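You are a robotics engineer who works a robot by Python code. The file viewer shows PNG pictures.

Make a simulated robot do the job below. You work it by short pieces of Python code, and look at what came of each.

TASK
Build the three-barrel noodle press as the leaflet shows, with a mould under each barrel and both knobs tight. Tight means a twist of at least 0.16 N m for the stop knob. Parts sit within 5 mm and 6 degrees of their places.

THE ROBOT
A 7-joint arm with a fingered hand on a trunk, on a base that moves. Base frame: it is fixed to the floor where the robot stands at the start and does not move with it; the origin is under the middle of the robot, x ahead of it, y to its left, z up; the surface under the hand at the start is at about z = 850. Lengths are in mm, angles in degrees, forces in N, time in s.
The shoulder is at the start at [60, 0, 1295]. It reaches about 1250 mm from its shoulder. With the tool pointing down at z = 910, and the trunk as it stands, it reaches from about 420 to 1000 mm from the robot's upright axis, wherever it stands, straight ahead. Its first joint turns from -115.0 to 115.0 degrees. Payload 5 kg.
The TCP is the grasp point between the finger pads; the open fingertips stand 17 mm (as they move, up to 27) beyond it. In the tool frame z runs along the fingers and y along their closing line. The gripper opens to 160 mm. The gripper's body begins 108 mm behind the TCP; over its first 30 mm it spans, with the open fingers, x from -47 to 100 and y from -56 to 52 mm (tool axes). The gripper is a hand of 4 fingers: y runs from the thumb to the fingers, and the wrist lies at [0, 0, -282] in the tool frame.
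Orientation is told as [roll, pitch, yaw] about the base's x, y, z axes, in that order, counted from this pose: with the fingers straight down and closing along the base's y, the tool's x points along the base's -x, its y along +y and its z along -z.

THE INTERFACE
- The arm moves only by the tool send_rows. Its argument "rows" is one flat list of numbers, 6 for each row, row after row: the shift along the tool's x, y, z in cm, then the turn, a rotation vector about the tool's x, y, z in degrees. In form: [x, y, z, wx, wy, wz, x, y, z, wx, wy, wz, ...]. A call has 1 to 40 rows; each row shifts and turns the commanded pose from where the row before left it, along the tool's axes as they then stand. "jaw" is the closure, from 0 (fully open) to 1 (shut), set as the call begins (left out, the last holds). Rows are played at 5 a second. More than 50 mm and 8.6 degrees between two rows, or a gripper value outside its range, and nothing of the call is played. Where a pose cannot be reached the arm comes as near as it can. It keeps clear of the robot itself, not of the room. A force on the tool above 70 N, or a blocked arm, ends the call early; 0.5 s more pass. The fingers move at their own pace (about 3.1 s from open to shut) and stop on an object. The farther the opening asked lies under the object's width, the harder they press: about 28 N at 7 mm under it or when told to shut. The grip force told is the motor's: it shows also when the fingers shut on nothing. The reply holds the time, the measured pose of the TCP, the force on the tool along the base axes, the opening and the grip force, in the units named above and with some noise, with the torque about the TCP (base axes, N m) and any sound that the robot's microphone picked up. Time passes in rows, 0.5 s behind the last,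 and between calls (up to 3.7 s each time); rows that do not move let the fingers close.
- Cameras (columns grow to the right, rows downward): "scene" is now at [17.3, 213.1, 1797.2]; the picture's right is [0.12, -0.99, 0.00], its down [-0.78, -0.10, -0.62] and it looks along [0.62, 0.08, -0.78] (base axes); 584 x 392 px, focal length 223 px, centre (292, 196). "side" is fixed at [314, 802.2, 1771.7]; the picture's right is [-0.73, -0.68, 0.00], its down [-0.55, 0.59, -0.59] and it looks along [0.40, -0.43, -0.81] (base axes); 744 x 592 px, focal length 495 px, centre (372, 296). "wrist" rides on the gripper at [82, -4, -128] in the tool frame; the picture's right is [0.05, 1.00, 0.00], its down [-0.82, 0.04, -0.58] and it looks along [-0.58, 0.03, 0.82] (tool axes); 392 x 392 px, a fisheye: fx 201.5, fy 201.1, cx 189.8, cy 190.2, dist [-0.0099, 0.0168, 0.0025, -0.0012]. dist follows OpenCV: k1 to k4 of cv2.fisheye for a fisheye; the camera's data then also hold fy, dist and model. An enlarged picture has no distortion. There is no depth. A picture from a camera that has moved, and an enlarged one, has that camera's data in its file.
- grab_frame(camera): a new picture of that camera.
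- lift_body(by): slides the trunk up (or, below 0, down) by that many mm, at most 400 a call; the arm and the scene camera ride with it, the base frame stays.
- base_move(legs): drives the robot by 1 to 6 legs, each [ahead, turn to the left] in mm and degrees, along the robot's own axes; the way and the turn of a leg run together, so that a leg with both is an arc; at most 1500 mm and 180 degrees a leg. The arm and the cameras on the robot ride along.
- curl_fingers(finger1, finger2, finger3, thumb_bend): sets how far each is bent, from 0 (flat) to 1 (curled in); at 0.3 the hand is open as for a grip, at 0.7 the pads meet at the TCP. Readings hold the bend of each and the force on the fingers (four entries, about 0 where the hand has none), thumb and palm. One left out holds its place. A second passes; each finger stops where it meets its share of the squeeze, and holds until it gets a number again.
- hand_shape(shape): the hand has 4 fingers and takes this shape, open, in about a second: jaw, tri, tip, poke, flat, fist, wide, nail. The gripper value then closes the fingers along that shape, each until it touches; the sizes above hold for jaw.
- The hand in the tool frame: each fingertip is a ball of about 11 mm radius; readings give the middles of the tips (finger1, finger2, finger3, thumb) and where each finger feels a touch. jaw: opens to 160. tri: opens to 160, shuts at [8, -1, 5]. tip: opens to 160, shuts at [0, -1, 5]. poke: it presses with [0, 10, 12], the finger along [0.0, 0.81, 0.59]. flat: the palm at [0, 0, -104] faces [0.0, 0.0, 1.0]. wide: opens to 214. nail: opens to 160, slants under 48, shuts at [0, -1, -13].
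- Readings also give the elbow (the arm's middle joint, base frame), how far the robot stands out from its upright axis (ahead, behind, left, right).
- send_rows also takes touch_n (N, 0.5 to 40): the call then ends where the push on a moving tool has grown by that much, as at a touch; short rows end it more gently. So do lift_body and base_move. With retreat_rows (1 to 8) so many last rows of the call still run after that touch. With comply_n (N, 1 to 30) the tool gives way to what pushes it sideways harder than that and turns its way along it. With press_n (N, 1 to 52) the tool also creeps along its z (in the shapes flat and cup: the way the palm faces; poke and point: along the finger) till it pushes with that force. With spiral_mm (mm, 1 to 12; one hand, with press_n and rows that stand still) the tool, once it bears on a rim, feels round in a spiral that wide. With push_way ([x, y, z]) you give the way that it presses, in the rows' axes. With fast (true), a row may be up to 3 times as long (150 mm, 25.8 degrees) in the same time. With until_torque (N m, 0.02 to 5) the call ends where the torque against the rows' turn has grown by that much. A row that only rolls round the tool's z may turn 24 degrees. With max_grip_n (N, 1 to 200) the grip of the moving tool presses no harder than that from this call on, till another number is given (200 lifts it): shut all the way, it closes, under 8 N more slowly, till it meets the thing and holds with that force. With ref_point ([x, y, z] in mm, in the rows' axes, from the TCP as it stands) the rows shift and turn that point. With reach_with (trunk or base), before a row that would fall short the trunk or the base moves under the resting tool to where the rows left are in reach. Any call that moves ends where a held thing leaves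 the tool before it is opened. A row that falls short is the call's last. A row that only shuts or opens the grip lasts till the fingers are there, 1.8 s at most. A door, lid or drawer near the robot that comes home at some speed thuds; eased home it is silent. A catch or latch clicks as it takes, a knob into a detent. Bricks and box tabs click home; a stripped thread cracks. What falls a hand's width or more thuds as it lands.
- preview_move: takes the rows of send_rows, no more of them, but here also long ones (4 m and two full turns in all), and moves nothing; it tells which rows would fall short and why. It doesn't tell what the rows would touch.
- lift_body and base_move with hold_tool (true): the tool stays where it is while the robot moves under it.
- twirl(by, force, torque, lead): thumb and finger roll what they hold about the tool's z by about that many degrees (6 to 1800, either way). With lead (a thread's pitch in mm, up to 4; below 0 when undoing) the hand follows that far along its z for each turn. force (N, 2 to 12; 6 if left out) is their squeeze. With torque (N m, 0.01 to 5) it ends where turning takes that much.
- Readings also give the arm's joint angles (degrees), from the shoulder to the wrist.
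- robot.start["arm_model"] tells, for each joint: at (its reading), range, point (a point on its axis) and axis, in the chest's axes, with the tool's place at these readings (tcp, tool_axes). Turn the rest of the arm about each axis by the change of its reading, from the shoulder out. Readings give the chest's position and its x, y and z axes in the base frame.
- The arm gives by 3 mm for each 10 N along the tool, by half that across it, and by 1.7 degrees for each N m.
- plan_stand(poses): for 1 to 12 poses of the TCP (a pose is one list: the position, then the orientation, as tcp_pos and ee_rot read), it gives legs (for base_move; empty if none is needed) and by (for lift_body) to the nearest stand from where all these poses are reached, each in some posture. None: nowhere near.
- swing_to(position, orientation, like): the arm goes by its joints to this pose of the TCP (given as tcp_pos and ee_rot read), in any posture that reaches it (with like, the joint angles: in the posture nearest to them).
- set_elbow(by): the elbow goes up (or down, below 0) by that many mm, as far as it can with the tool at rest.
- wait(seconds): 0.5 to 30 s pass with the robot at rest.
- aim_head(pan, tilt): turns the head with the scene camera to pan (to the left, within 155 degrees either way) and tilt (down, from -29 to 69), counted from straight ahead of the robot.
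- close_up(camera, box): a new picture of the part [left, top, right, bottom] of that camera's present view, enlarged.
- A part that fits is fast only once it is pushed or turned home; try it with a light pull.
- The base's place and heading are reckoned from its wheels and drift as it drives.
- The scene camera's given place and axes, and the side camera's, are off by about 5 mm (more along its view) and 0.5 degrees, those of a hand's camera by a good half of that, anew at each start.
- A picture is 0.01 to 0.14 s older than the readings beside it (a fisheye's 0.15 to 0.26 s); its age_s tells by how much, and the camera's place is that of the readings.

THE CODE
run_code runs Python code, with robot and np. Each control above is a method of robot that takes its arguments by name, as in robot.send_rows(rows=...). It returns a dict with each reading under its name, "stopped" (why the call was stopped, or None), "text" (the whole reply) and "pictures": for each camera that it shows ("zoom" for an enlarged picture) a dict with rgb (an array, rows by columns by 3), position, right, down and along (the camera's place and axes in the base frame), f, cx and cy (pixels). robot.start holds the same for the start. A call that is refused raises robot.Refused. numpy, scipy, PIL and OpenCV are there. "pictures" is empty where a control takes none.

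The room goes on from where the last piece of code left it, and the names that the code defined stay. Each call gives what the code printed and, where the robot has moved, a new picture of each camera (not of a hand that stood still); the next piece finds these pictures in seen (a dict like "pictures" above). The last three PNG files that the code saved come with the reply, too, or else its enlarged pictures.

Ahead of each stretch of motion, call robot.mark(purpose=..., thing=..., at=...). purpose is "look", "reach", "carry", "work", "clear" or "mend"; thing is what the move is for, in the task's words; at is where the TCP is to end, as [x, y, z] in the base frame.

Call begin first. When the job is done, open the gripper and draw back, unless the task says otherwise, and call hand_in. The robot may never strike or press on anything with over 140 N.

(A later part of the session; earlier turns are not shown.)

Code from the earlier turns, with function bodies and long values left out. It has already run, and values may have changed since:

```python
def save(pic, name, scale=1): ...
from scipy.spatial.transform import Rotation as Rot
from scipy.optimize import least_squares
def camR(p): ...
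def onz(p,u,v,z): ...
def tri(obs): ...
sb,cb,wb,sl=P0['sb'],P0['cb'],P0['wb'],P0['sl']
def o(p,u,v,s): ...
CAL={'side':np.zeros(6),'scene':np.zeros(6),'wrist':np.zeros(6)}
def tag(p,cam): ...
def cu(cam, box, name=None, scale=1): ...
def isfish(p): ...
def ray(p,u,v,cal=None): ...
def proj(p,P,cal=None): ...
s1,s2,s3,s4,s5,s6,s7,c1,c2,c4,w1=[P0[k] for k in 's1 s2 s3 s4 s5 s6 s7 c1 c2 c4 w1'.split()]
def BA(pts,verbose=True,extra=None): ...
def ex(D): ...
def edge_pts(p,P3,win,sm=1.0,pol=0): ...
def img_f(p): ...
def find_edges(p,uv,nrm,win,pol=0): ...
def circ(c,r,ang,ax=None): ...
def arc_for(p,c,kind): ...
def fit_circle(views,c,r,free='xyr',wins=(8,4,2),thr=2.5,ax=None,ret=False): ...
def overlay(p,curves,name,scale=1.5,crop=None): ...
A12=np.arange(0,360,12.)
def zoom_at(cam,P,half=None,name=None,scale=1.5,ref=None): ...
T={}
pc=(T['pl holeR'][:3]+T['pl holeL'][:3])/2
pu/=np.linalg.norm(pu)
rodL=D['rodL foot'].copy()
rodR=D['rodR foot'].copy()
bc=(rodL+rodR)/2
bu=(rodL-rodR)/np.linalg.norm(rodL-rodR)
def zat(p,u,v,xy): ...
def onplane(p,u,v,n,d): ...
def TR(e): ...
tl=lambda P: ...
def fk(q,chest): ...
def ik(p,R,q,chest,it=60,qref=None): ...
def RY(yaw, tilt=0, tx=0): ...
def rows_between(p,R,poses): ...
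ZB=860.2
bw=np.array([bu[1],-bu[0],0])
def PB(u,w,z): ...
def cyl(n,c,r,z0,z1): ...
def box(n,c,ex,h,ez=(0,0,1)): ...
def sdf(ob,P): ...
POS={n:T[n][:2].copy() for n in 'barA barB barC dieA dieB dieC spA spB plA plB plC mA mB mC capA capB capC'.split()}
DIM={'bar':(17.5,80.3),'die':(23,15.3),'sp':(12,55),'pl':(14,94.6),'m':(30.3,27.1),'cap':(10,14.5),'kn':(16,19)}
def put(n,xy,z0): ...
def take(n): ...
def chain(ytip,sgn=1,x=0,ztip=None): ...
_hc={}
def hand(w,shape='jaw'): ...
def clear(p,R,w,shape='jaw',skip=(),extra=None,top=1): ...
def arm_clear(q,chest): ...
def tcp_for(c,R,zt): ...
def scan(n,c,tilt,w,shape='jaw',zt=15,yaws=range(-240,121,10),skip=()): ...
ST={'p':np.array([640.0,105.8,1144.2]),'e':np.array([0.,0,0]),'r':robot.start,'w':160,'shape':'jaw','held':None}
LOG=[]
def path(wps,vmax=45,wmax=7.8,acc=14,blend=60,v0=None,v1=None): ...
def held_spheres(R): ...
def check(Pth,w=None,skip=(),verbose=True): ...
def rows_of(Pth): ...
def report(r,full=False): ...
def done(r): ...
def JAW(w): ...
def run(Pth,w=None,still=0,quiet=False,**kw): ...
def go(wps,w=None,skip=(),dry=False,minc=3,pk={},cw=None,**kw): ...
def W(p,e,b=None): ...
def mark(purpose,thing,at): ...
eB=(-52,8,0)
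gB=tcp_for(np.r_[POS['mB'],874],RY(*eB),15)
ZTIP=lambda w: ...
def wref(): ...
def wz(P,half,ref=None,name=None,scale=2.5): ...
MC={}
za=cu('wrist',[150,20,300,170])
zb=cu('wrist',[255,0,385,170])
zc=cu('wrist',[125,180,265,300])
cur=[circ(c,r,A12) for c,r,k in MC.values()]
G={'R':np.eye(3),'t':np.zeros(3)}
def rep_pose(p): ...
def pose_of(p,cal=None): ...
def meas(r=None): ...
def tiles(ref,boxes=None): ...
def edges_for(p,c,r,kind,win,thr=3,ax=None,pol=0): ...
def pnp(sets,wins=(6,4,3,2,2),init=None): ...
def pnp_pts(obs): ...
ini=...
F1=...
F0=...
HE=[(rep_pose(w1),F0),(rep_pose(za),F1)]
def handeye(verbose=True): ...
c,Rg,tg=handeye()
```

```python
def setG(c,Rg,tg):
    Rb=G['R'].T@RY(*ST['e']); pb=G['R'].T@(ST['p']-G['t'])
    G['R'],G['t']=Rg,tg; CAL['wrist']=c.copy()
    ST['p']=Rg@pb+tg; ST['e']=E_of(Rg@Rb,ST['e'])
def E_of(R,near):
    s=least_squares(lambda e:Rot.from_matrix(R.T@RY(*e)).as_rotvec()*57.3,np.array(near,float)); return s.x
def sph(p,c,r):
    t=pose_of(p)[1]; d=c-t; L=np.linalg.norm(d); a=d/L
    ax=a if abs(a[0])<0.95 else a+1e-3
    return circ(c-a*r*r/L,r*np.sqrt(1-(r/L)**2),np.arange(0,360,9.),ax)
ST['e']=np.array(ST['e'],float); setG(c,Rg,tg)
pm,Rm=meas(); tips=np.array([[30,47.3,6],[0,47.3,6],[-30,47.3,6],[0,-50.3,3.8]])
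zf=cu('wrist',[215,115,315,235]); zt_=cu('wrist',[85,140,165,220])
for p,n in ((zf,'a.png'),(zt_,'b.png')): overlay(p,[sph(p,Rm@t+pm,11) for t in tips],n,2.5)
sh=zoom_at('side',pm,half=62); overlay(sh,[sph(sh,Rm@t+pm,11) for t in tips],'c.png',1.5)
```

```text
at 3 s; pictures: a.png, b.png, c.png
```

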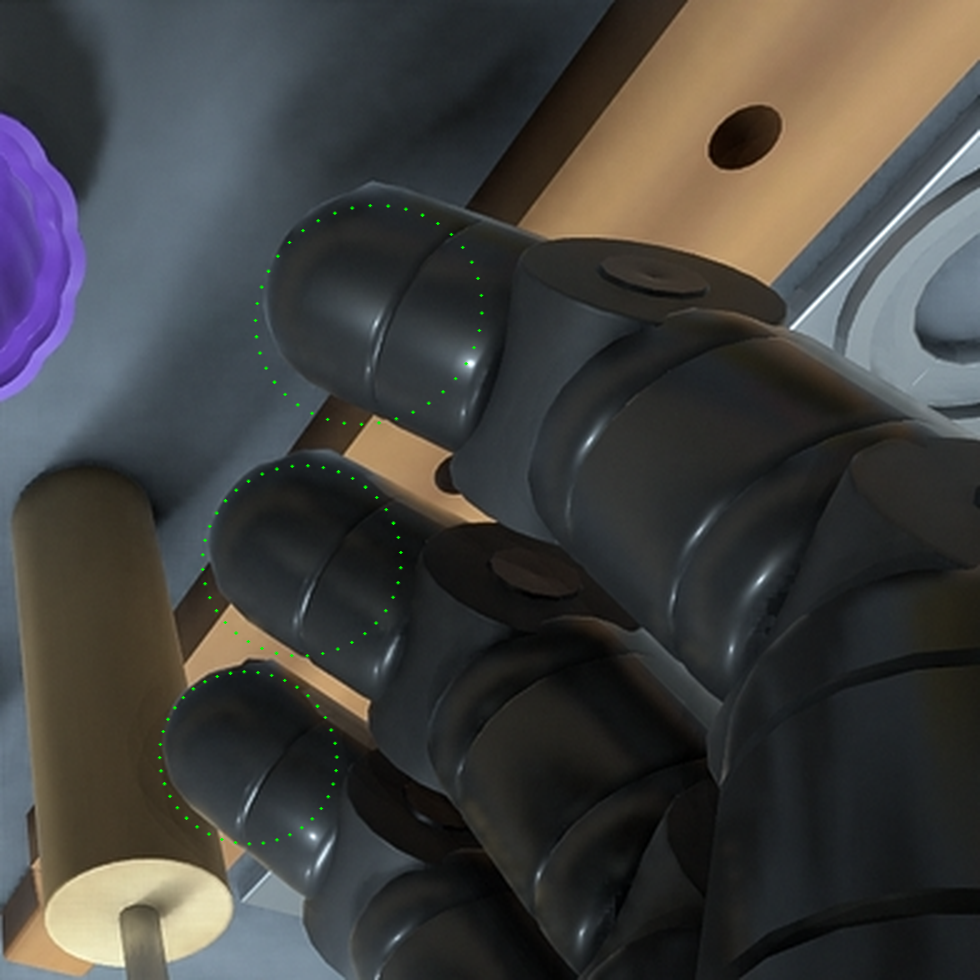

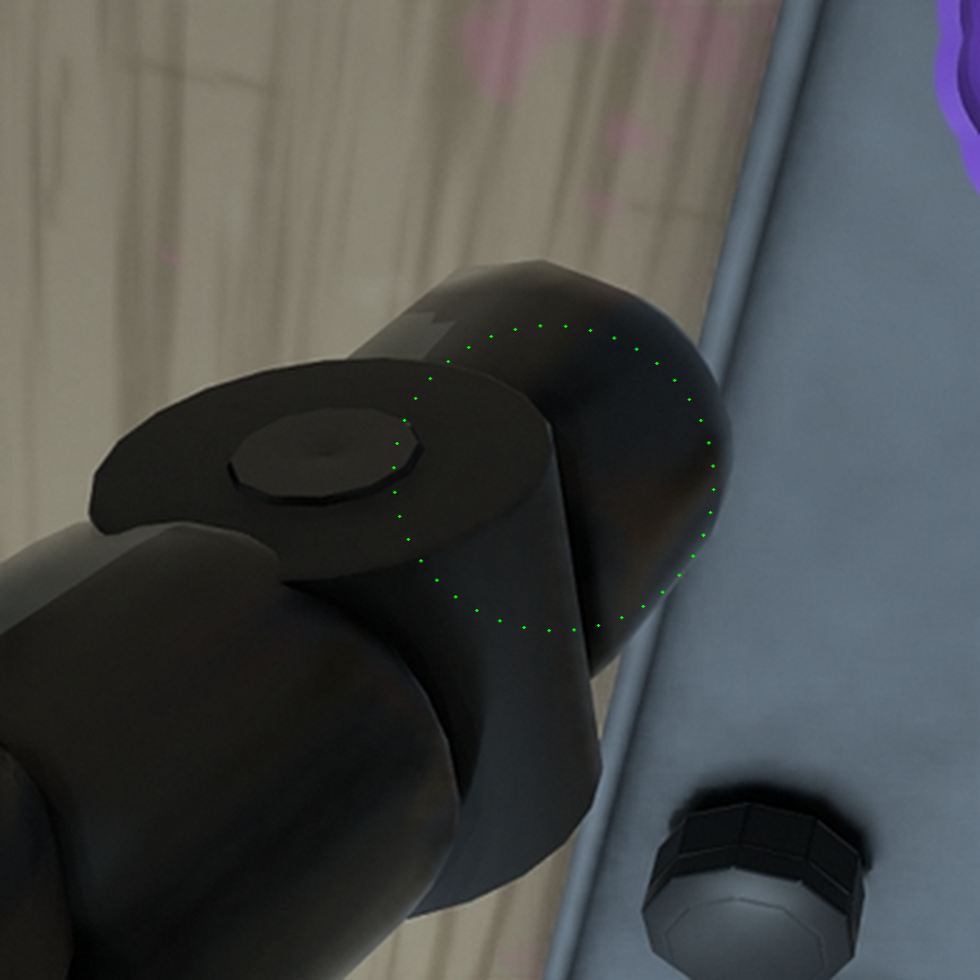

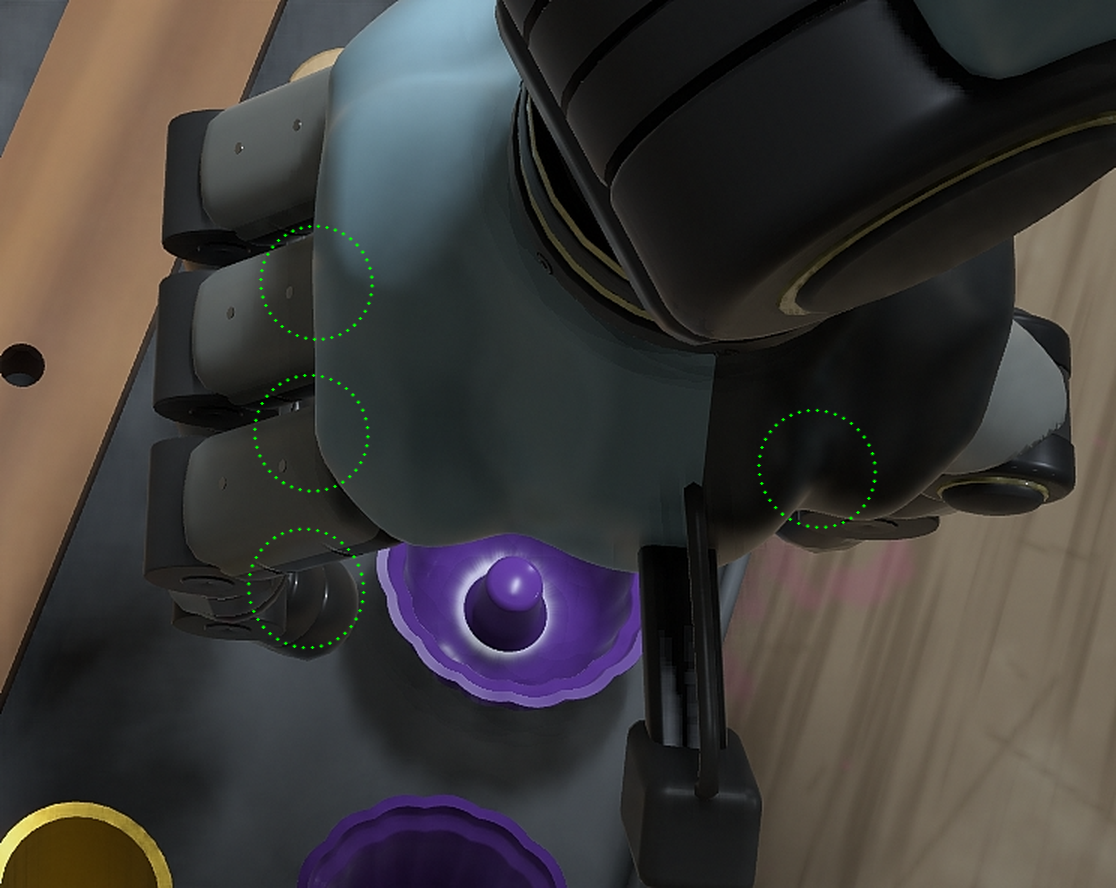

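```python
def sph_edges(p,c,r,a0,a1,win,shift=(0,0)):
    C=sph(p,c,r); uv=proj(p,C); cc=proj(p,c)[0]; d=uv-cc; a=np.degrees(np.arctan2(d[:,1],d[:,0]))%360
    m=((a-a0)%360)<((a1-a0)%360); n=d/np.linalg.norm(d,axis=1)[:,None]
    e,st=find_edges(p,uv[m]+shift,n[m],win); return e[st>2]
Rr,tr_=rep_pose(zf); Rt_,pt_=TR(ST['r']['ee_rot']),np.array(ST['r']['tcp_pos'])
print('nominal cam in tool',Rt_.T@(tr_-pt_), Rt_.T@Rr)
CAMT=(Rt_.T@Rr,Rt_.T@(tr_-pt_))
TIPOBS=[]
for i,(p,a0,a1,r) in enumerate([(zf,125,245,11),(zf,125,245,11),(zf,125,160,11),(zt_,300,25,13)]):
    e=sph_edges(p,Rm@tips[i]+pm,r,a0,a1,4,(1,-5))
    TIPOBS.append((tips[i],r,np.c_[(e-[p['cx'],p['cy']])/p['f'],np.ones(len(e))]))
def tipres(c):
    R=CAMT[0]@Rot.from_rotvec(np.radians(c[3:])).as_matrix(); t=CAMT[1]+CAMT[0]@c[:3]; out=[]
    for P,r,d in TIPOBS:
        d=d@R.T; d/=np.linalg.norm(d,axis=1)[:,None]; out.append(np.linalg.norm(np.cross(P-t,d),axis=1)-r)
    return out
s=least_squares(lambda x:np.concatenate(tipres(np.r_[x,CAL['wrist'][3:]])),CAL['wrist'][:3],loss='cauchy',f_scale=.15); print(s.x,[a.round(2) for a in tipres(np.r_[s.x,CAL['wrist'][3:]])])
def handeye(verbose=True):
    def unpack(x): return x[:6],Rot.from_rotvec(np.radians(x[9:12])).as_matrix(),x[6:9]
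    c0=np.array([700,300,900.])
    def f(x):
        c,Rg,tg=unpack(x); r=[]
        for (R,t),(Rf,tf) in HE:
            R2=Rg@R@Rot.from_rotvec(np.radians(c[3:])).as_matrix(); t2=Rg@(t+R@c[:3]-c0)+c0+tg
            a=np.array([0,0,150.])
            r+=list(((t2+R2@a)-(tf+Rf@a))/0.4)+list(np.degrees(Rot.from_matrix(Rf@R2.T).as_rotvec())/0.12)
        return np.r_[r,c/[2.2,2.2,3.5,.25,.25,.25],tg/3,x[9:12]/.25,np.concatenate(tipres(c))/1.2]
    s=least_squares(f,np.zeros(12),loss='soft_l1'); c,Rg,tg=unpack(s.x)
    sd=np.sqrt(np.diag(np.linalg.inv(s.jac.T@s.jac)))
    if verbose: print('X',c,'G',s.x[6:],'\n sd',sd,'\n',(s.fun[:6*len(HE)].reshape(-1,6)*[.4,.4,.4,.12,.12,.12]).round(2)[-8:])
    return c,Rg,c0+tg-Rg@c0
setG(*handeye())
print(ST['p'],ST['e'],meas()[0])
def tcp_for(c,R,zt=5): return np.array(c,float)-R@np.array([0,-0.5,zt])
gB=tcp_for(np.r_[POS['mB'],874],RY(*eB)); print(gB)
go([W(gB+[0,0,30],eB),W(gB,eB)],w=74,dry=True,skip=('mB',)); print(clear(gB,RY(*eB),74,top=5))
```

```text
nominal cam in tool [  80.75   -4.18 -127.6 ] [[ 0.05 -0.82 -0.58]
 [ 1.    0.04  0.03]
 [-0.   -0.58  0.82]]
[-1.61 -0.69  2.39] [array([-0.07, -0.04, -0.02,  0.13,  0.27, -0.18, -0.2 , -0.05, -0.02,  0.08,  0.06, -0.27, -0.44]), array([-0.37, -0.37,  0.05,  0.17,  1.33, -0.11,  0.04,  0.08,  0.02,  0.01, -0.02, -0.02, -0.04]), array([-0.04,  0.03,  0.07,  0.28]), array([ 0.07,  0.04, -0.05, -0.07,  0.19, -0.02, -0.02,  0.02])]
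X [-2.04 -0.78  0.64 -0.04  0.3   0.03] G [-0.57  1.48 -2.07  0.01  0.01 -0.13] 
 sd [0.53 0.52 1.01 0.13 0.16 0.11 0.72 0.7  0.97 0.1  0.13 0.11] 
 [[-0.05  0.41 -0.1   0.06  0.09  0.09]
 [ 0.06 -0.49  0.13 -0.09 -0.04 -0.02]]
[440.38 466.78 951.86] [-52.13   7.98  -0.  ] [440.21 467.44 951.51]
[441.82 463.96 878.95]
rows 5 hand [(6.0, 'rim1', 4, [0.0, -49.0, 5.0]), (13.1, 'plB', 3, [-30.0, 48.0, 5.0])] arm (261.0, 'shelf', 5) q_end [-57.  51.  -3. 109. -14.  23.  30.] j7 29 30 ikerr 0.0001
[(6.0, 'rim1', [0.0, -49.0, 5.0]), (6.6, 'table', [30.0, 48.0, 5.0]), (7.2, 'mB', [0.0, 48.0, 5.0]), (13.1, 'plB', [-30.0, 48.0, 5.0]), (17.1, 'mA', [30.0, 48.0, 5.0])]
at 3 s; pictures: scene, wrist, side
```

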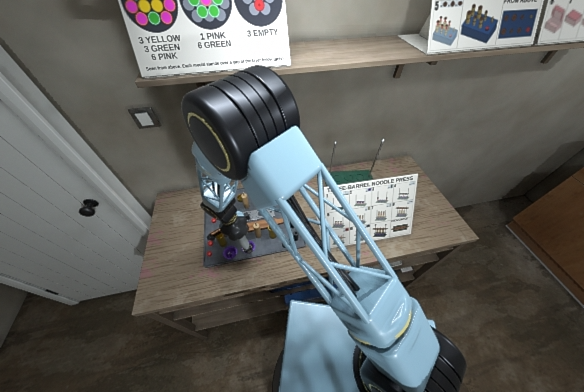

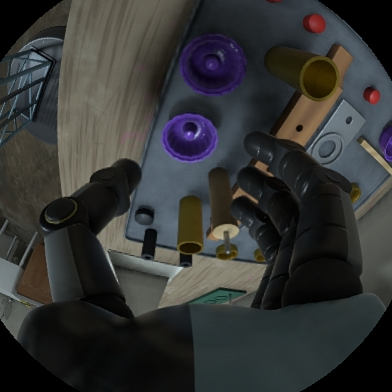

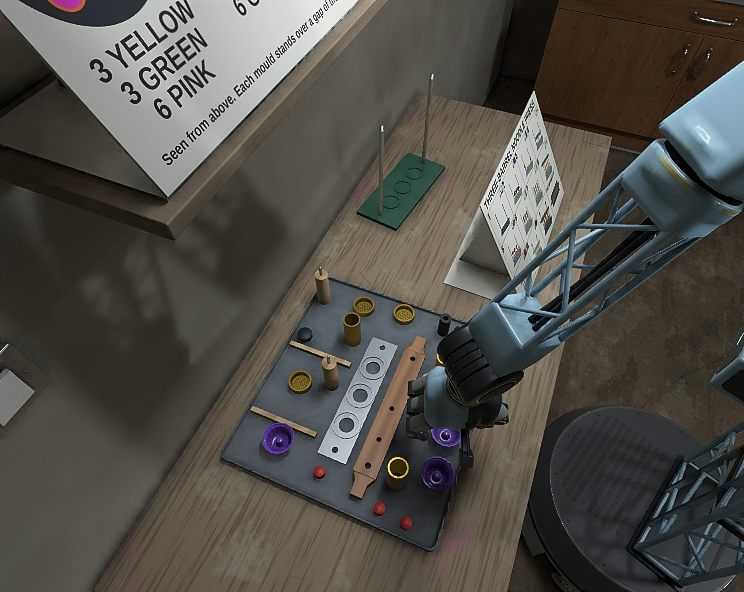

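```python
def grip(w,n=10,rows=3,**kw):
    return run([np.r_[ST['p'],ST['e']]]*rows,w=w,max_grip_n=n,**kw)
def down(p,e=None,vmax=25,acc=8,**kw):
    e=ST['e'] if e is None else e
    return run(path([W(p,e)],vmax=vmax,acc=acc),**kw)
off=meas()[0]-ST['p']
r=down(gB-off)
r=grip(46,10)
```

```text
t 4.9 stop: None | tcp [441.39 463.65 878.2 ] dp [-0.6   0.35 -1.1 ] drot [-0.4   0.19 -0.06] | F [0.3, -0.2, 0.8] T [0.0, 0.01, -0.02] | w 74.1 grip 0.2
   tips [[30.1, 47.5, 6.4], [0.4, 47.4, 5.6], [-29.3, 46.8, 5.8], [0.1, -50.7, 3.7]] ff [0.0, 0.1, 0.0, 0.0, 0.0, 0.1] q [-56.4, 50.7, -2.9, 109.6, -14.1, 23.0, 29.7] chest [0.7, 0.2, 1295.0] armclear (263.4, 'shelf', 2)
   > joints allow a turn about the tool's z of: [210.0, -240.0]
t 6.9 stop: None | tcp [442.19 463.85 879.1 ] dp [ 0.2   0.54 -0.2 ] drot [-0.34  0.11 -0.04] | F [1.6, -0.1, 0.3] T [-0.03, 0.0, 0.0] | w 45.2 grip 1.4
   tips [[29.4, 30.4, 6.3], [-0.1, 37.0, 7.6], [-30.2, 30.2, 5.0], [0.2, -35.1, 4.1]] ff [0.0, 3.4, 0.1, 0.1, 5.0, 0.1] q [-56.4, 50.6, -3.0, 109.7, -14.2, 22.9, 29.7] chest [0.8, 0.1, 1295.0] armclear (263.3, 'shelf', 2)
   > mean force: [-0.24, -0.01, 0.87]
   > touch: [-, [1.0, 28.7, 4.4], -, [0.8, -30.1, 6.9]]
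   > joints allow a turn about the tool's z of: [210.0, -240.0]
at 7 s; pictures: scene, wrist, side
```

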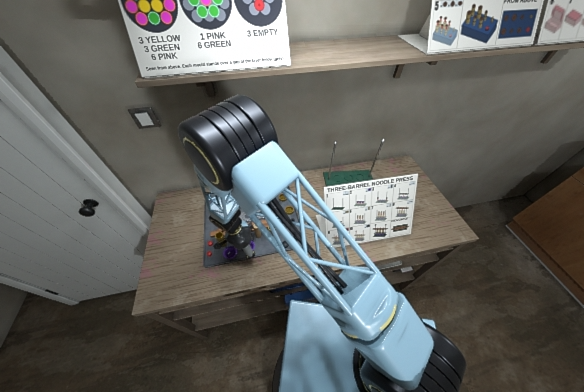

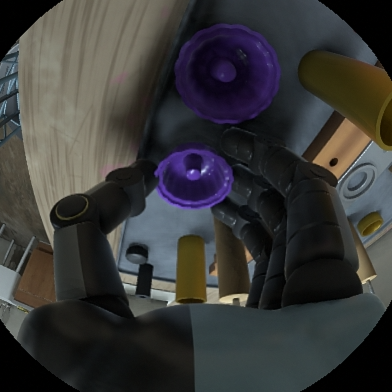

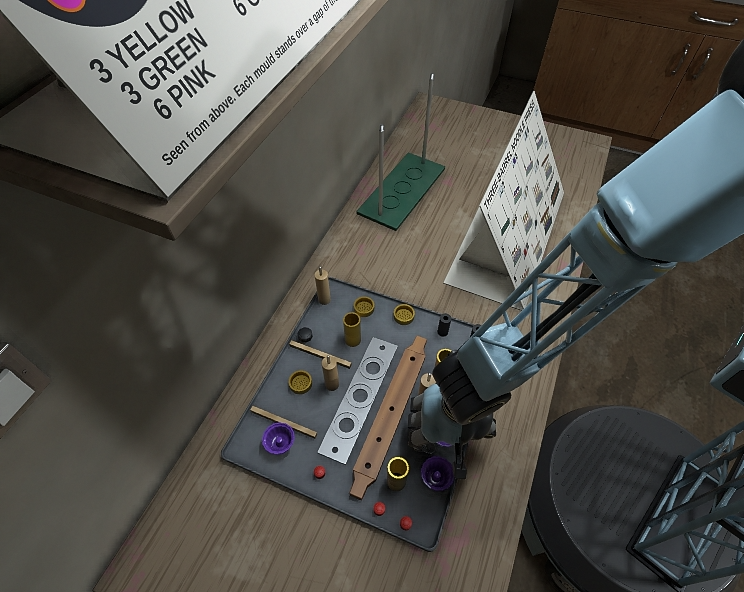

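```python
z1=cu('wrist',[120,105,280,265])
pm,Rm=meas(); tp=np.array(ST['r']['fingertips'])
overlay(z1,[circ(T['mB'][:3],29.7,A12)]+[sph(z1,Rm@t+pm,r) for t,r in zip(tp,(11,11,11,13))],'a.png',2.5)
z2=zoom_at('side',np.r_[POS['mB'],870],half=40,name='b.png')
print(ST['r']['text'])
```

```text
t: 6.9
tcp_pos: [442.4, 461.8, 881.1]
ee_rot: [-0.3, -8.2, -52.0]
contact_force: [1.6, -0.1, 0.3]
mean force: [-0.24, -0.01, 0.87]
torque: [-0.03, 0.0, 0.0]
gripper_width: 45.2
grasp_force: 1.4
shape: jaw
bend: [0.6, 0.57, 0.6, 0.58]
finger forces: [0.0, 3.4, 0.1, 0.1, 5.0, 0.1]
fingertips: [[29.4, 30.4, 6.3], [-0.1, 37.0, 7.6], [-30.2, 30.2, 5.0], [0.2, -35.1, 4.1]]
touch: [-, [1.0, 28.7, 4.4], -, [0.8, -30.1, 6.9]]
joint angles: [-56.4, 50.6, -3.0, 109.7, -14.2, 22.9, 29.7]
elbow: [288.5, 339.9, 1579.9]
joints allow a turn about the tool's z of: [210.0, -240.0]
trunk travel left (down, up): [-650.0, 340.0]
robot x, y, heading: [0.3, -3.9, -0.2]
stands out: [526.0, 310.0, 565.0, 350.0]
chest position: [0.8, 0.1, 1295.0]
chest axes: [[1.0, 0.0, -0.0001], [0.0, 1.0, -0.0004], [0.0001, 0.0004, 1.0]]
head pan, tilt: [7.2, 51.5]
at 7 s; pictures: a.png, b.png
```

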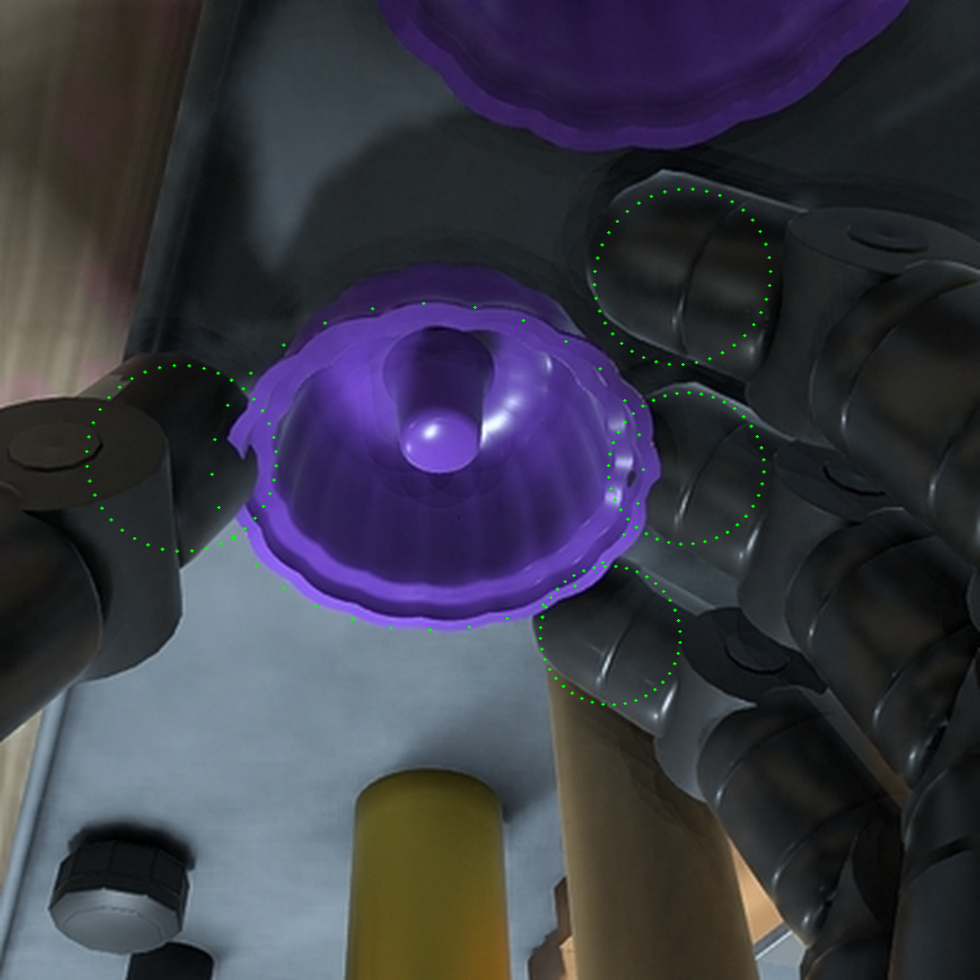

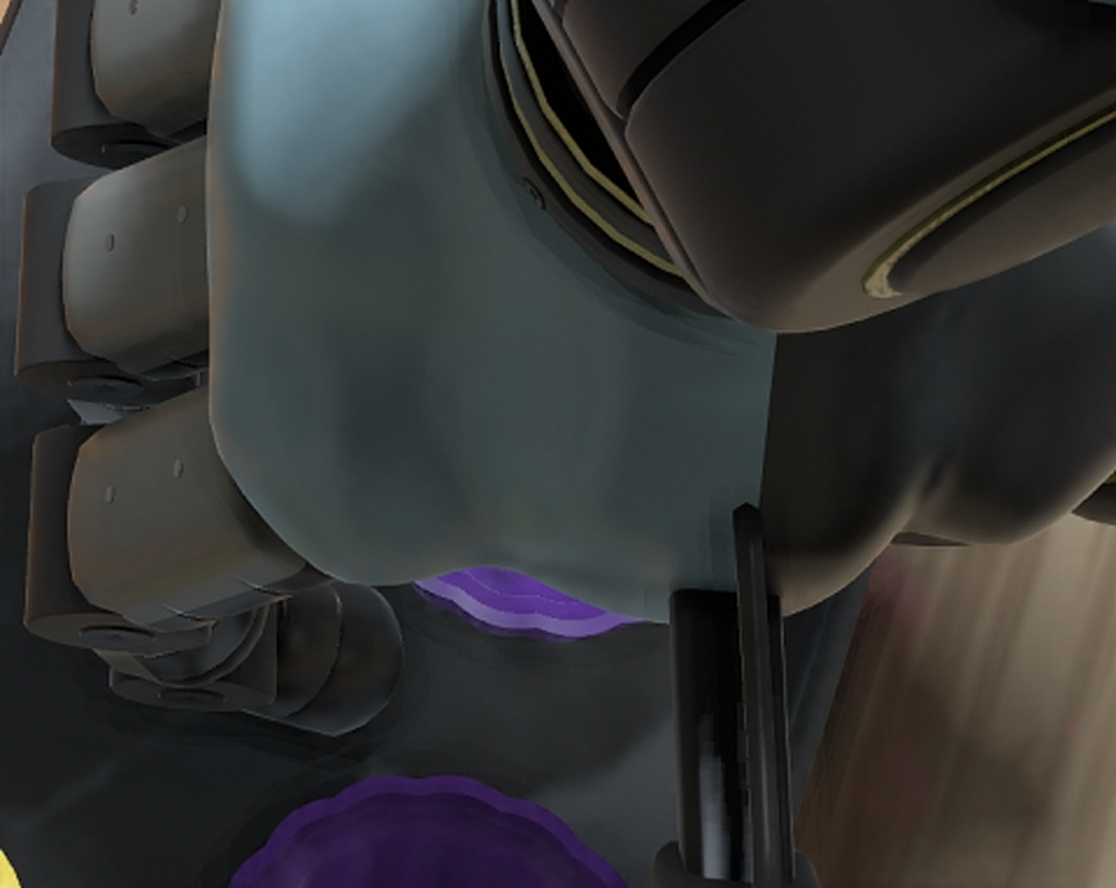

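```python
def hold(n,cen,R=None):
    """cen: model position of the part's bottom centre now"""
    p,Rm=meas(); r,h=DIM[n[:-1]]; rr=min(r,h/2,10); S=[]
    for z in np.linspace(rr,h-rr,max(2,int(h/12))):
        for a in np.arange(0,360,45.): S.append(np.array(cen)+[(r-rr)*np.cos(np.radians(a)),(r-rr)*np.sin(np.radians(a)),z])
    S=np.c_[(np.array(S)-p)@Rm,np.full(len(S),rr)]
    if n[:-1]=='pl': S=np.r_[S,[np.r_[(np.array(cen)+[0,0,h+22]-p)@Rm,3]]]
    ST['held']=S; ST['hn']=n; ST['hb']=(np.array(cen)-p)@Rm; ST['hax']=Rm.T@np.array([0,0,1.]); take(n)
def tcp_place(bottom,e): return np.array(bottom,float)-RY(*e)@ST['hb']
x,q=fit_circle([(z1,[(-50,50),(130,230)])],T['mB'][:3]+RY(*eB)@[0,1.5,0],29.7,'xyz',wins=(4,3)); print(x,q,T['mB'])
ST['w']=54
hold('mB',np.r_[x[:2],x[2]-27.1]); print(ST['hb'])
e3=(-74,8,0); g3=tcp_place(PB(-66.2,0,ZB),e3); print(g3)
mark('carry','mould',g3)
p=ST['p']
r=go([W(p+[0,0,150],eB,70),W(PB(190,-150,1020),(-68,8,0),150),W(PB(-40,-110,975),e3,90),W(g3+[0,0,55],e3,40),W(g3+[0,0,16],e3)],skip=('table','rim1'))
```

```text
[445.27 462.16 874.49  29.7 ] (0.5, 50, 68) [441.86 463.1  879.29  29.69]
[ 1.32  1.56 31.84]
[960.6  -63.22 891.92]
rows 24 hand [(-12.4, 'leafback', 12, [0.0, -54.0, -33.0]), (12.0, 'plB', 0, [-30.0, 38.0, 5.0]), (15.9, 'base', 23, [-16.0, -11.0, 24.0]), (17.5, 'rodR', 22, [-38.0, -0.0, -120.0])] arm (52.4, 'rodR', 11) q_end [  1.  71.  -2.  54.  -7.  53. -13.] j7 -13 30 ikerr 0.0001
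NOT RUN: clearance
at 7 s; pictures: scene, wrist, side
```

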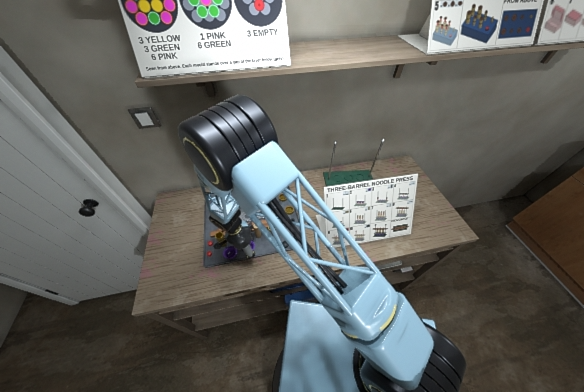

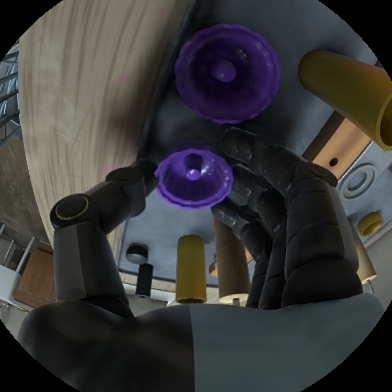

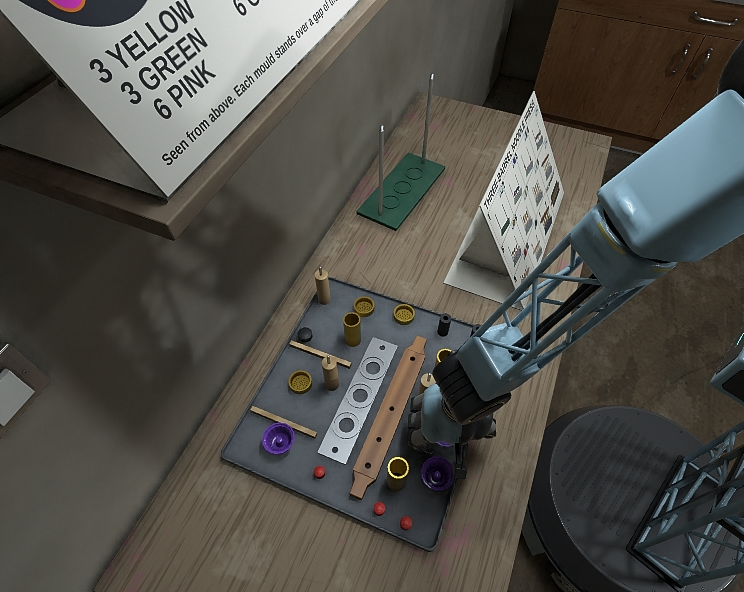

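```python
x,q=fit_circle([(z1,[(-40,40),(130,230)])],T['mB'][:3]+RY(*eB)@[0,1.5,0],29.7,'xy',wins=(3,2)); print(x,q,T['mB'])
hold('mB',np.r_[x[:2],x[2]-27.1]); print(ST['hb'])
g3=tcp_place(PB(-66.2,0,ZB),e3); print(g3)
mark('carry','mould',g3)
p=ST['p']
r=go([W(p+[0,0,160],eB,70),W(PB(270,-125,1030),(-66,8,0),160),W(PB(-40,-112,975),e3,90),W(g3+[0,0,55],e3,40),W(g3+[0,0,16],e3)],skip=('table','rim1'),minc=10)
```

```text
[443.39 464.25 879.29  29.7 ] (0.49, 51, 61) [441.86 463.1  879.29  29.69]
[ 3.41  1.33 26.7 ]
[961.58 -65.84 887.11]
rows 25 hand [(12.0, 'plB', 0, [-30.0, 38.0, 5.0]), (14.7, 'rodR', 23, [-38.0, -0.0, -120.0]), (21.5, 'plBpin', 3, [-30.0, 38.0, 5.0]), (30.0, 'leafback', 13, [0.0, -54.0, -33.0])] arm (47.2, 'rodR', 11) q_end [  1.  72.  -2.  53.  -7.  53. -13.] j7 -14 30 ikerr 0.0001
t 12.5 stop: None | tcp [959.52 -65.8  903.41] dp [-2.06  0.04  0.3 ] drot [-0.03 -0.21  0.2 ] | F [0.1, 0.6, -1.0] T [0.01, -0.02, 0.0] | w 45.8 grip 0.3
   tips [[30.4, 32.2, 6.4], [0.5, 35.4, 7.0], [-29.7, 32.1, 6.1], [0.0, -37.1, 5.0]] ff [0.1, 2.2, 0.0, 0.0, 1.9, 0.0] q [0.9, 71.4, -2.1, 53.6, -7.0, 52.5, -13.6] chest [0.7, -0.3, 1295.0] armclear (48.9, 'rodR', 11)
   > touch: [-, [0.9, 27.6, 3.9], -, [-2.3, -27.0, -0.2]]
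   > joints allow a turn about the tool's z of: [210.0, -180.0]
at 12 s; pictures: scene, wrist, side
```

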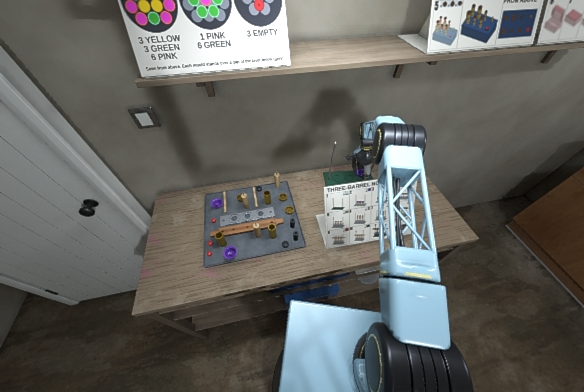

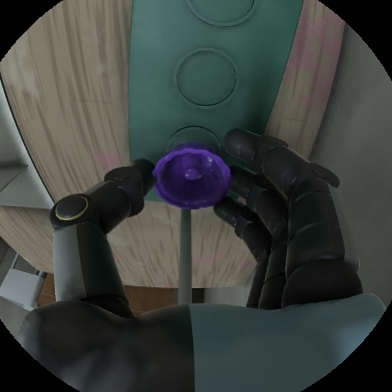

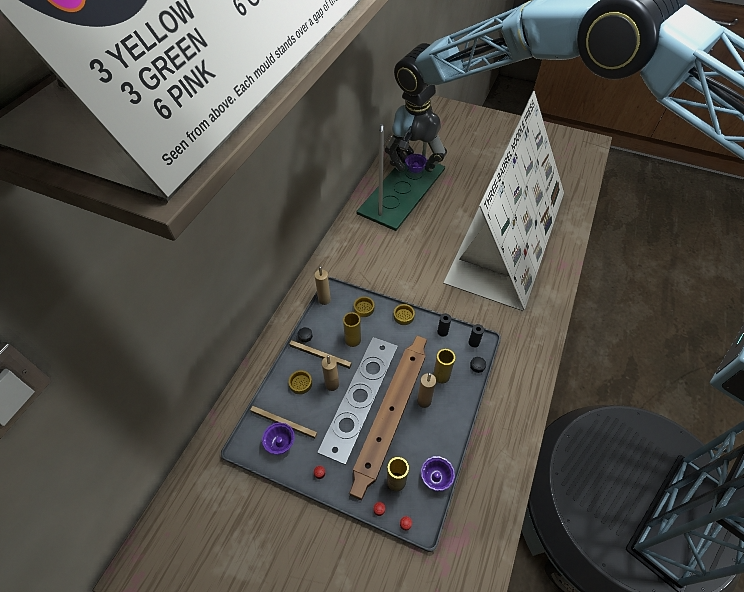

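```python
def fit_part(views,c,ax=(0,0,1),free_ax=True,wins=(5,3,2),thr=2.5,prior=None,freez=True):
    """c: reference point on the axis; views: (pic, dz along axis, r, kind[,pol])"""
    ax=np.array(ax,float); x=np.r_[c,np.degrees(ax[:2]/ax[2])]; x0=x.copy()
    A=lambda x:(lambda v:v/np.linalg.norm(v))(np.r_[np.radians(x[3:5]),1])
    for win in wins:
        E=[]
        for v in views:
            p,dz,r,kind=v[:4]; pol=v[4] if len(v)>4 else 0; a=A(x); cc=x[:3]+a*dz
            ang=arc_for(p,cc,kind); uv=proj(p,circ(cc,r,ang,a)); t=proj(p,circ(cc,r,ang+.5,a))-uv
            n=np.c_[t[:,1],-t[:,0]]; n/=np.linalg.norm(n,axis=1)[:,None]
            out=proj(p,circ(cc,r+.5,ang,a))-uv; n*=np.sign((n*out).sum(1))[:,None]
            e,st=find_edges(p,uv,n,win,pol); m=st>thr
            if m.sum(): E.append((p,dz,r,ang[m],n[m],e[m]))
        def f(x):
            a=A(x); return np.r_[np.concatenate([((proj(p,circ(x[:3]+a*dz,r,an,a))-e)*n).sum(1) for p,dz,r,an,n,e in E]),(x[3:]-x0[3:])/(20 if free_ax else .001),(x[2]-x0[2])/(30 if freez else .001)]
        s=least_squares(f,x,loss='cauchy',f_scale=0.7); x=s.x
    res=f(x)[:-3]; sd=np.sqrt(np.diag(np.linalg.inv(s.jac.T@s.jac)))*1.5
    print('part',x[:3],'tilt',x[3:],'med',np.median(abs(res)).round(2),(abs(res)<1).sum(),len(res),'sd',sd)
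    return x[:3],A(x)
def uw(P): d=np.array(P)-bc; return np.array([d@bu,d@bw,P[2]])
def heldnow():
    p,R=meas(); return p+R@ST['hb'],R@ST['hax']
za=cu('wrist',[130,110,260,240]); zb=cu('wrist',[130,0,290,140])
b,a=heldnow()
zs=zoom_at('side',b,half=45); zc=zoom_at('scene',b,half=35)
cur=[circ(c,r,A12) for k,(c,r,_) in MC.items() if k.startswith('ring')]
F=pnp([(za,[]),(zb,['ring1.o','ring1.i','ring0.o','ring0.i'])][::-1][:1],wins=(6,4,2,2))
c,ax=fit_part([(zs,27.1,29.7,[(-60,60),(150,230)]),(za,27.1,29.7,[(-50,50),(120,240)])],b,a); print(uw(c),uw(b))
cur+=[circ(c+ax*27.1,29.7,A12,ax),circ(c,18,A12,ax)]
overlay(za,cur,'a.png',2.5); overlay(zs,cur,'b.png',1.5); overlay(zc,cur,'c.png',2)
```

```text
pnp adj [-24.42 -18.05  -0.81  -5.5    5.37   7.66] med 0.36 114 151 sd [2.57 3.07 0.87 0.98 0.74 0.85]
part [962.78 -65.71 878.01] tilt [-2.46 -2.  ] med 0.72 101 143 sd [0.3  0.43 0.37 0.4  0.34]
[-66.09  -0.16 878.01] [-65.78  -1.92 876.5 ]
at 12 s; pictures: a.png, b.png, c.png
```

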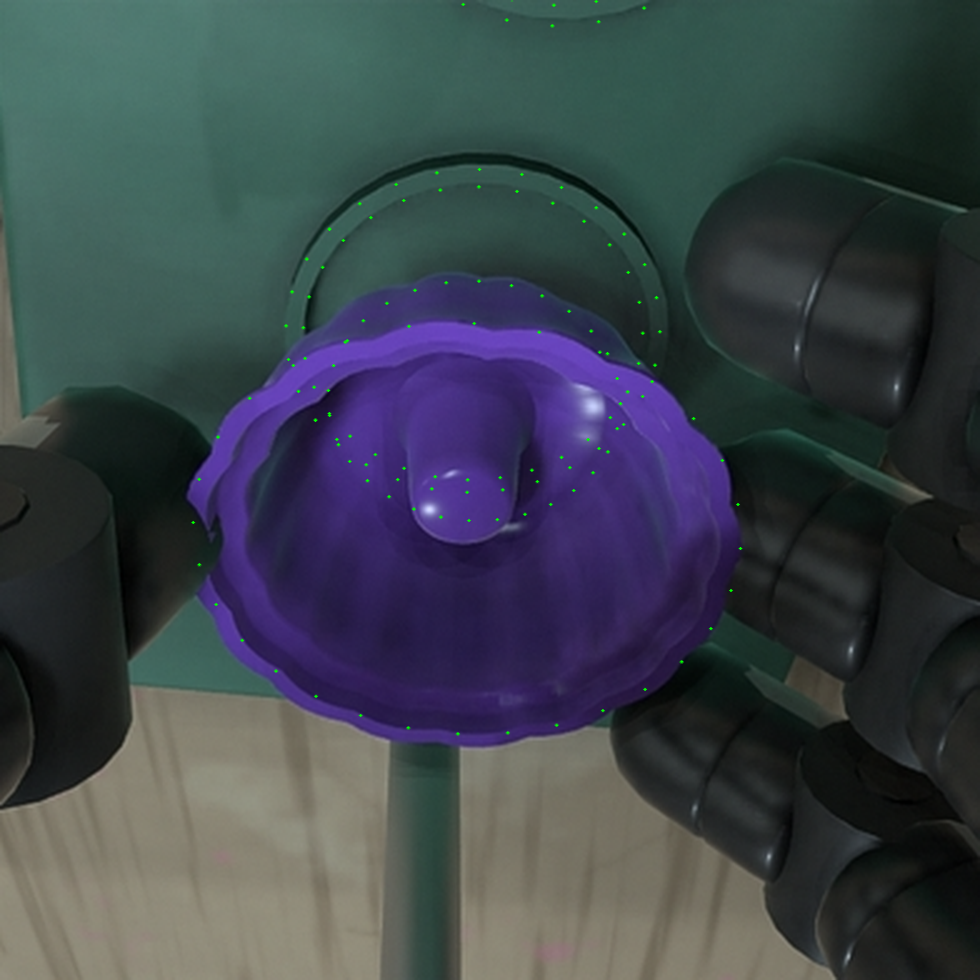

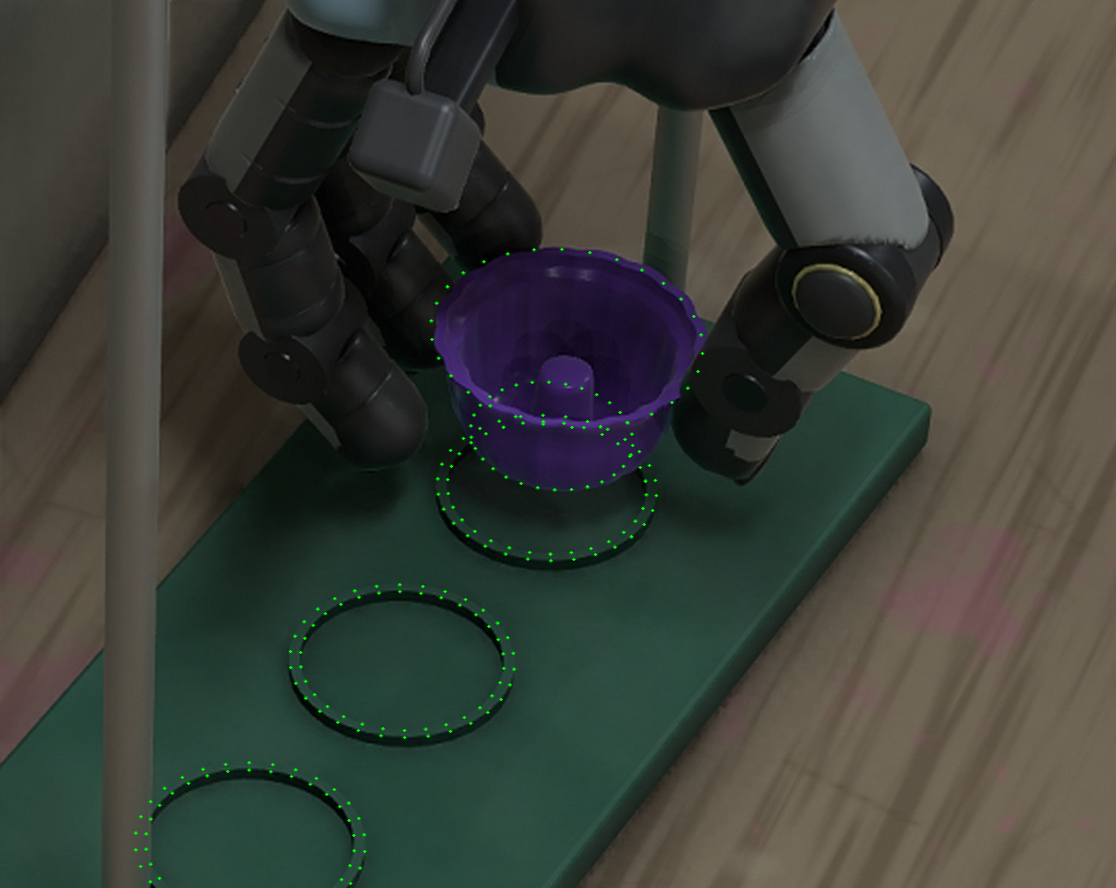

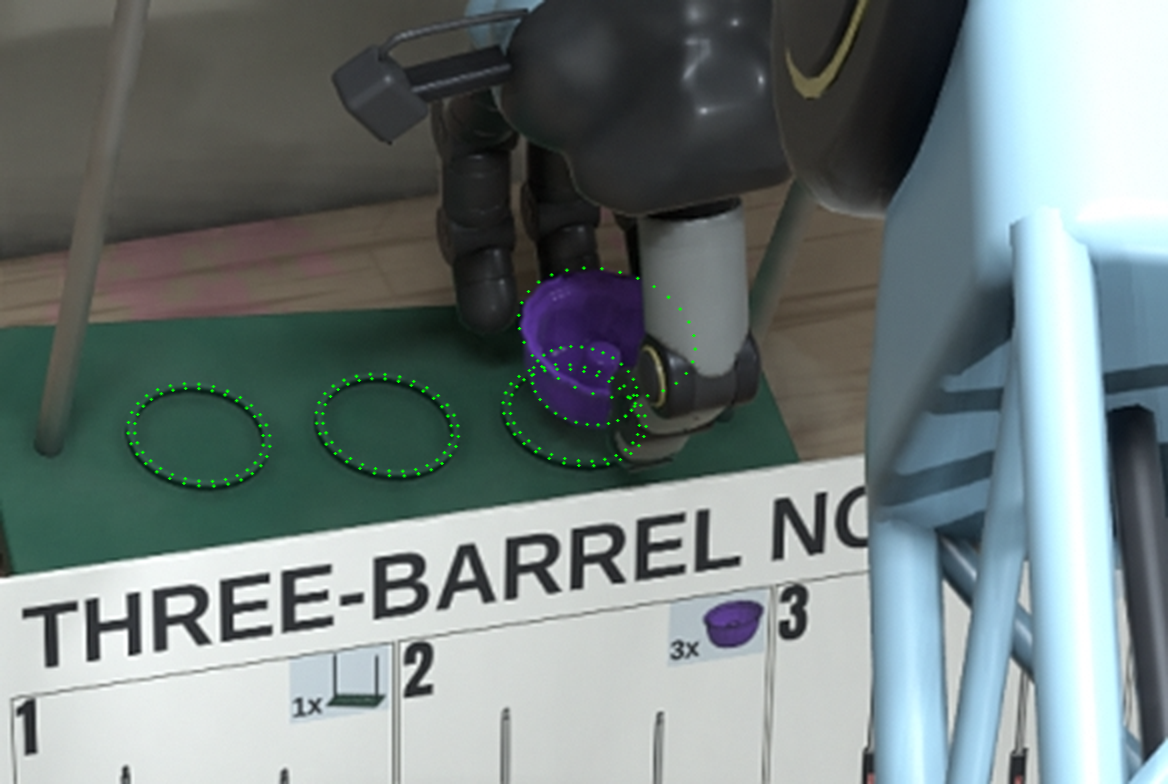

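```python
def edges_for(p,c,r,kind,win,pol=0,thr=2.5,ax=None):
    if kind=='sil':   # cylinder silhouette, c=(x,y,z0,z1)
        t=pose_of(p)[1]; d=t[:2]-c[:2]; L=np.linalg.norm(d); a0=np.arctan2(d[1],d[0]); da=np.arccos(r/L); Ps=[];Ns=[]
        for s in (1,-1):
            u=np.array([np.cos(a0+s*da),np.sin(a0+s*da),0]); P=np.c_[np.tile(c[:2]+r*u[:2],(25,1)),np.linspace(c[2],c[3],25)]
            uv=proj(p,P); tt=proj(p,P+[0,0,.5])-uv; n=np.c_[tt[:,1],-tt[:,0]]; n/=np.linalg.norm(n,axis=1)[:,None]; n*=np.sign((n*(proj(p,P+u*.5)-uv)).sum(1))[:,None]
            Ps.append(P);Ns.append(n)
        P=np.concatenate(Ps); n=np.concatenate(Ns); uv=proj(p,P)
    else:
        ang=arc_for(p,c,kind); P=circ(c,r,ang,ax); uv=proj(p,P); t=proj(p,circ(c,r,ang+.5,ax))-uv
        n=np.c_[t[:,1],-t[:,0]]; n/=np.linalg.norm(n,axis=1)[:,None]
        out=proj(p,circ(c,r+.5,ang,ax))-uv; n*=np.sign((n*out).sum(1))[:,None]
    e,st=find_edges(p,uv,n,win,pol); m=st>thr
    return P[m],n[m],e[m]
def pnp(sets,wins=(6,4,3,2,2),init=None,sp=1.0,sr=0.15,also=()):
    pics=[s[0] for s in sets]+list(also)
    for p in pics: p.pop('fix',None)
    R0_,t0=init or pose_of(pics[0]); x=np.zeros(6)
    def setp(x):
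        for p in pics: p['fix']=(R0_@Rot.from_rotvec(np.radians(x[3:])).as_matrix(),t0+R0_@x[:3])
    for win in wins:
        setp(x); E=[]
        for p,names in sets:
            L=[edges_for(p,*MC[n][:3],win,*MC[n][3:]) for n in names]; E.append((p,*[np.concatenate([l[i] for l in L]) for i in range(3)]))
        def f(y):
            setp(y); return np.r_[np.concatenate([((proj(p,P)-e)*n).sum(1) for p,P,n,e in E])]
        def g(y):
            r=f(y); return np.r_[np.sign(r)*np.sqrt(np.log1p((r/.6)**2))*.6,y[:3]/sp,y[3:]/sr]
        s=least_squares(g,x,diff_step=None,x_scale=1.); x=s.x
    res=f(x); cov=np.linalg.inv(s.jac.T@s.jac)
    print('pnp adj',x,'med',np.median(abs(res)).round(2),(abs(res)<1).sum(),len(res),'sd',np.sqrt(np.diag(cov)))
    return pics[0]['fix']
for k in (-1,0,1):
    MC[f'ring{k}.i']=(PB(66.2*k,0,863.33),22.2,[(125,235)],1); MC[f'ring{k}.o']=(PB(66.2*k,0,863.33),24.43,[(-55,55)],-1)
    MC[f'ring{k}.ib']=(PB(66.2*k,0,860.2),22.2,[(125,235)],-1); MC[f'ring{k}.ob']=(PB(66.2*k,0,860.2),24.43,[(-55,55)],1)
MC['rodR.s']=(np.r_[rodR[:2],900,975],5,'sil'); MC['rodL.s']=(np.r_[rodL[:2],900,975],5,'sil')
zd=cu('wrist',[140,205,240,305])
F=pnp([(zb,['ring1.i','ring0.i','ring0.ib','ring1.ib']),(za,['ring-1.o','ring-1.ob']),(zd,['rodR.s'])],wins=(5,3,2,2))
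cur=[circ(c_,r_,A12) for k,(c_,r_,*_) in MC.items() if k.startswith('ring')]
overlay(zb,cur,'a.png',2.5)
HE.append((rep_pose(za),F)); handeye()
c,ax=fit_part([(zs,27.1,29.7,[(-60,60),(150,230)]),(za,27.1,29.7,[(-50,50),(120,240)])],c,ax); print(uw(c))
d=PB(-66.2,0,0)-c; d[2]=0; print(d)
mark('carry','mould',ST['p']+d-[0,0,18])
r=run(path([W(ST['p']+d+[0,0,-8],ST['e'],3),W(ST['p']+d+[0,0,-22],ST['e'])],vmax=4,acc=4),touch_n=2.0)
```

```text
pnp adj [-0.18 -0.41  2.4  -0.08 -0.04 -0.22] med 0.19 206 206 sd [0.24 0.39 0.49 0.13 0.08 0.04]
X [-1.87 -1.04  1.35 -0.16  0.34 -0.03] G [-1.22  0.91 -2.28  0.04  0.15 -0.16] 
 sd [0.46 0.44 0.88 0.09 0.12 0.1  0.57 0.49 0.86 0.09 0.09 0.08] 
 [[ 0.23  0.08 -0.81  0.03  0.07  0.04]
 [ 0.17 -1.16  0.11 -0.01 -0.11 -0.07]
 [-0.63  0.4   0.41 -0.04  0.03  0.09]]
part [963.07 -66.13 877.47] tilt [-2.55 -2.3 ] med 0.79 88 143 sd [0.28 0.47 0.39 0.35 0.36]
[-66.55   0.04 877.47]
[-0.11  0.33  0.  ]
t 14.4 stop: stopped in row 7: the force on the tool changed by as much as was asked; the commanded pose now lies on the row's line, as far along as the tool got | tcp [961.92 -65.7  885.11] dp [-1.    0.04  0.3 ] drot [ 0.25 -0.44  0.04] | F [-0.3, -0.2, 2.1] T [0.09, -0.04, -0.02] | w 45.7 grip 0.4
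   tips [[30.4, 32.2, 6.4], [0.1, 34.5, 7.5], [-29.7, 32.1, 6.1], [0.0, -37.1, 5.0]] ff [1.9, 1.1, 0.0, 0.0, 1.2, 0.0] q [1.0, 73.2, -2.1, 52.3, -6.9, 51.9, -13.5] chest [0.6, -0.4, 1295.0] armclear (36.3, 'rodR', 11)
   > touch: [[36.6, 31.1, 19.5], [-0.2, 25.6, 4.6], -, [-1.0, -25.8, 2.9]]
   > joints allow a turn about the tool's z of: [210.0, -180.0]
   > stopped in row 7: the force on the tool changed by as much as was asked; the commanded pose now lies on the row's line, as far along as the tool got
at 14 s; pictures: scene, wrist, side, a.png
```

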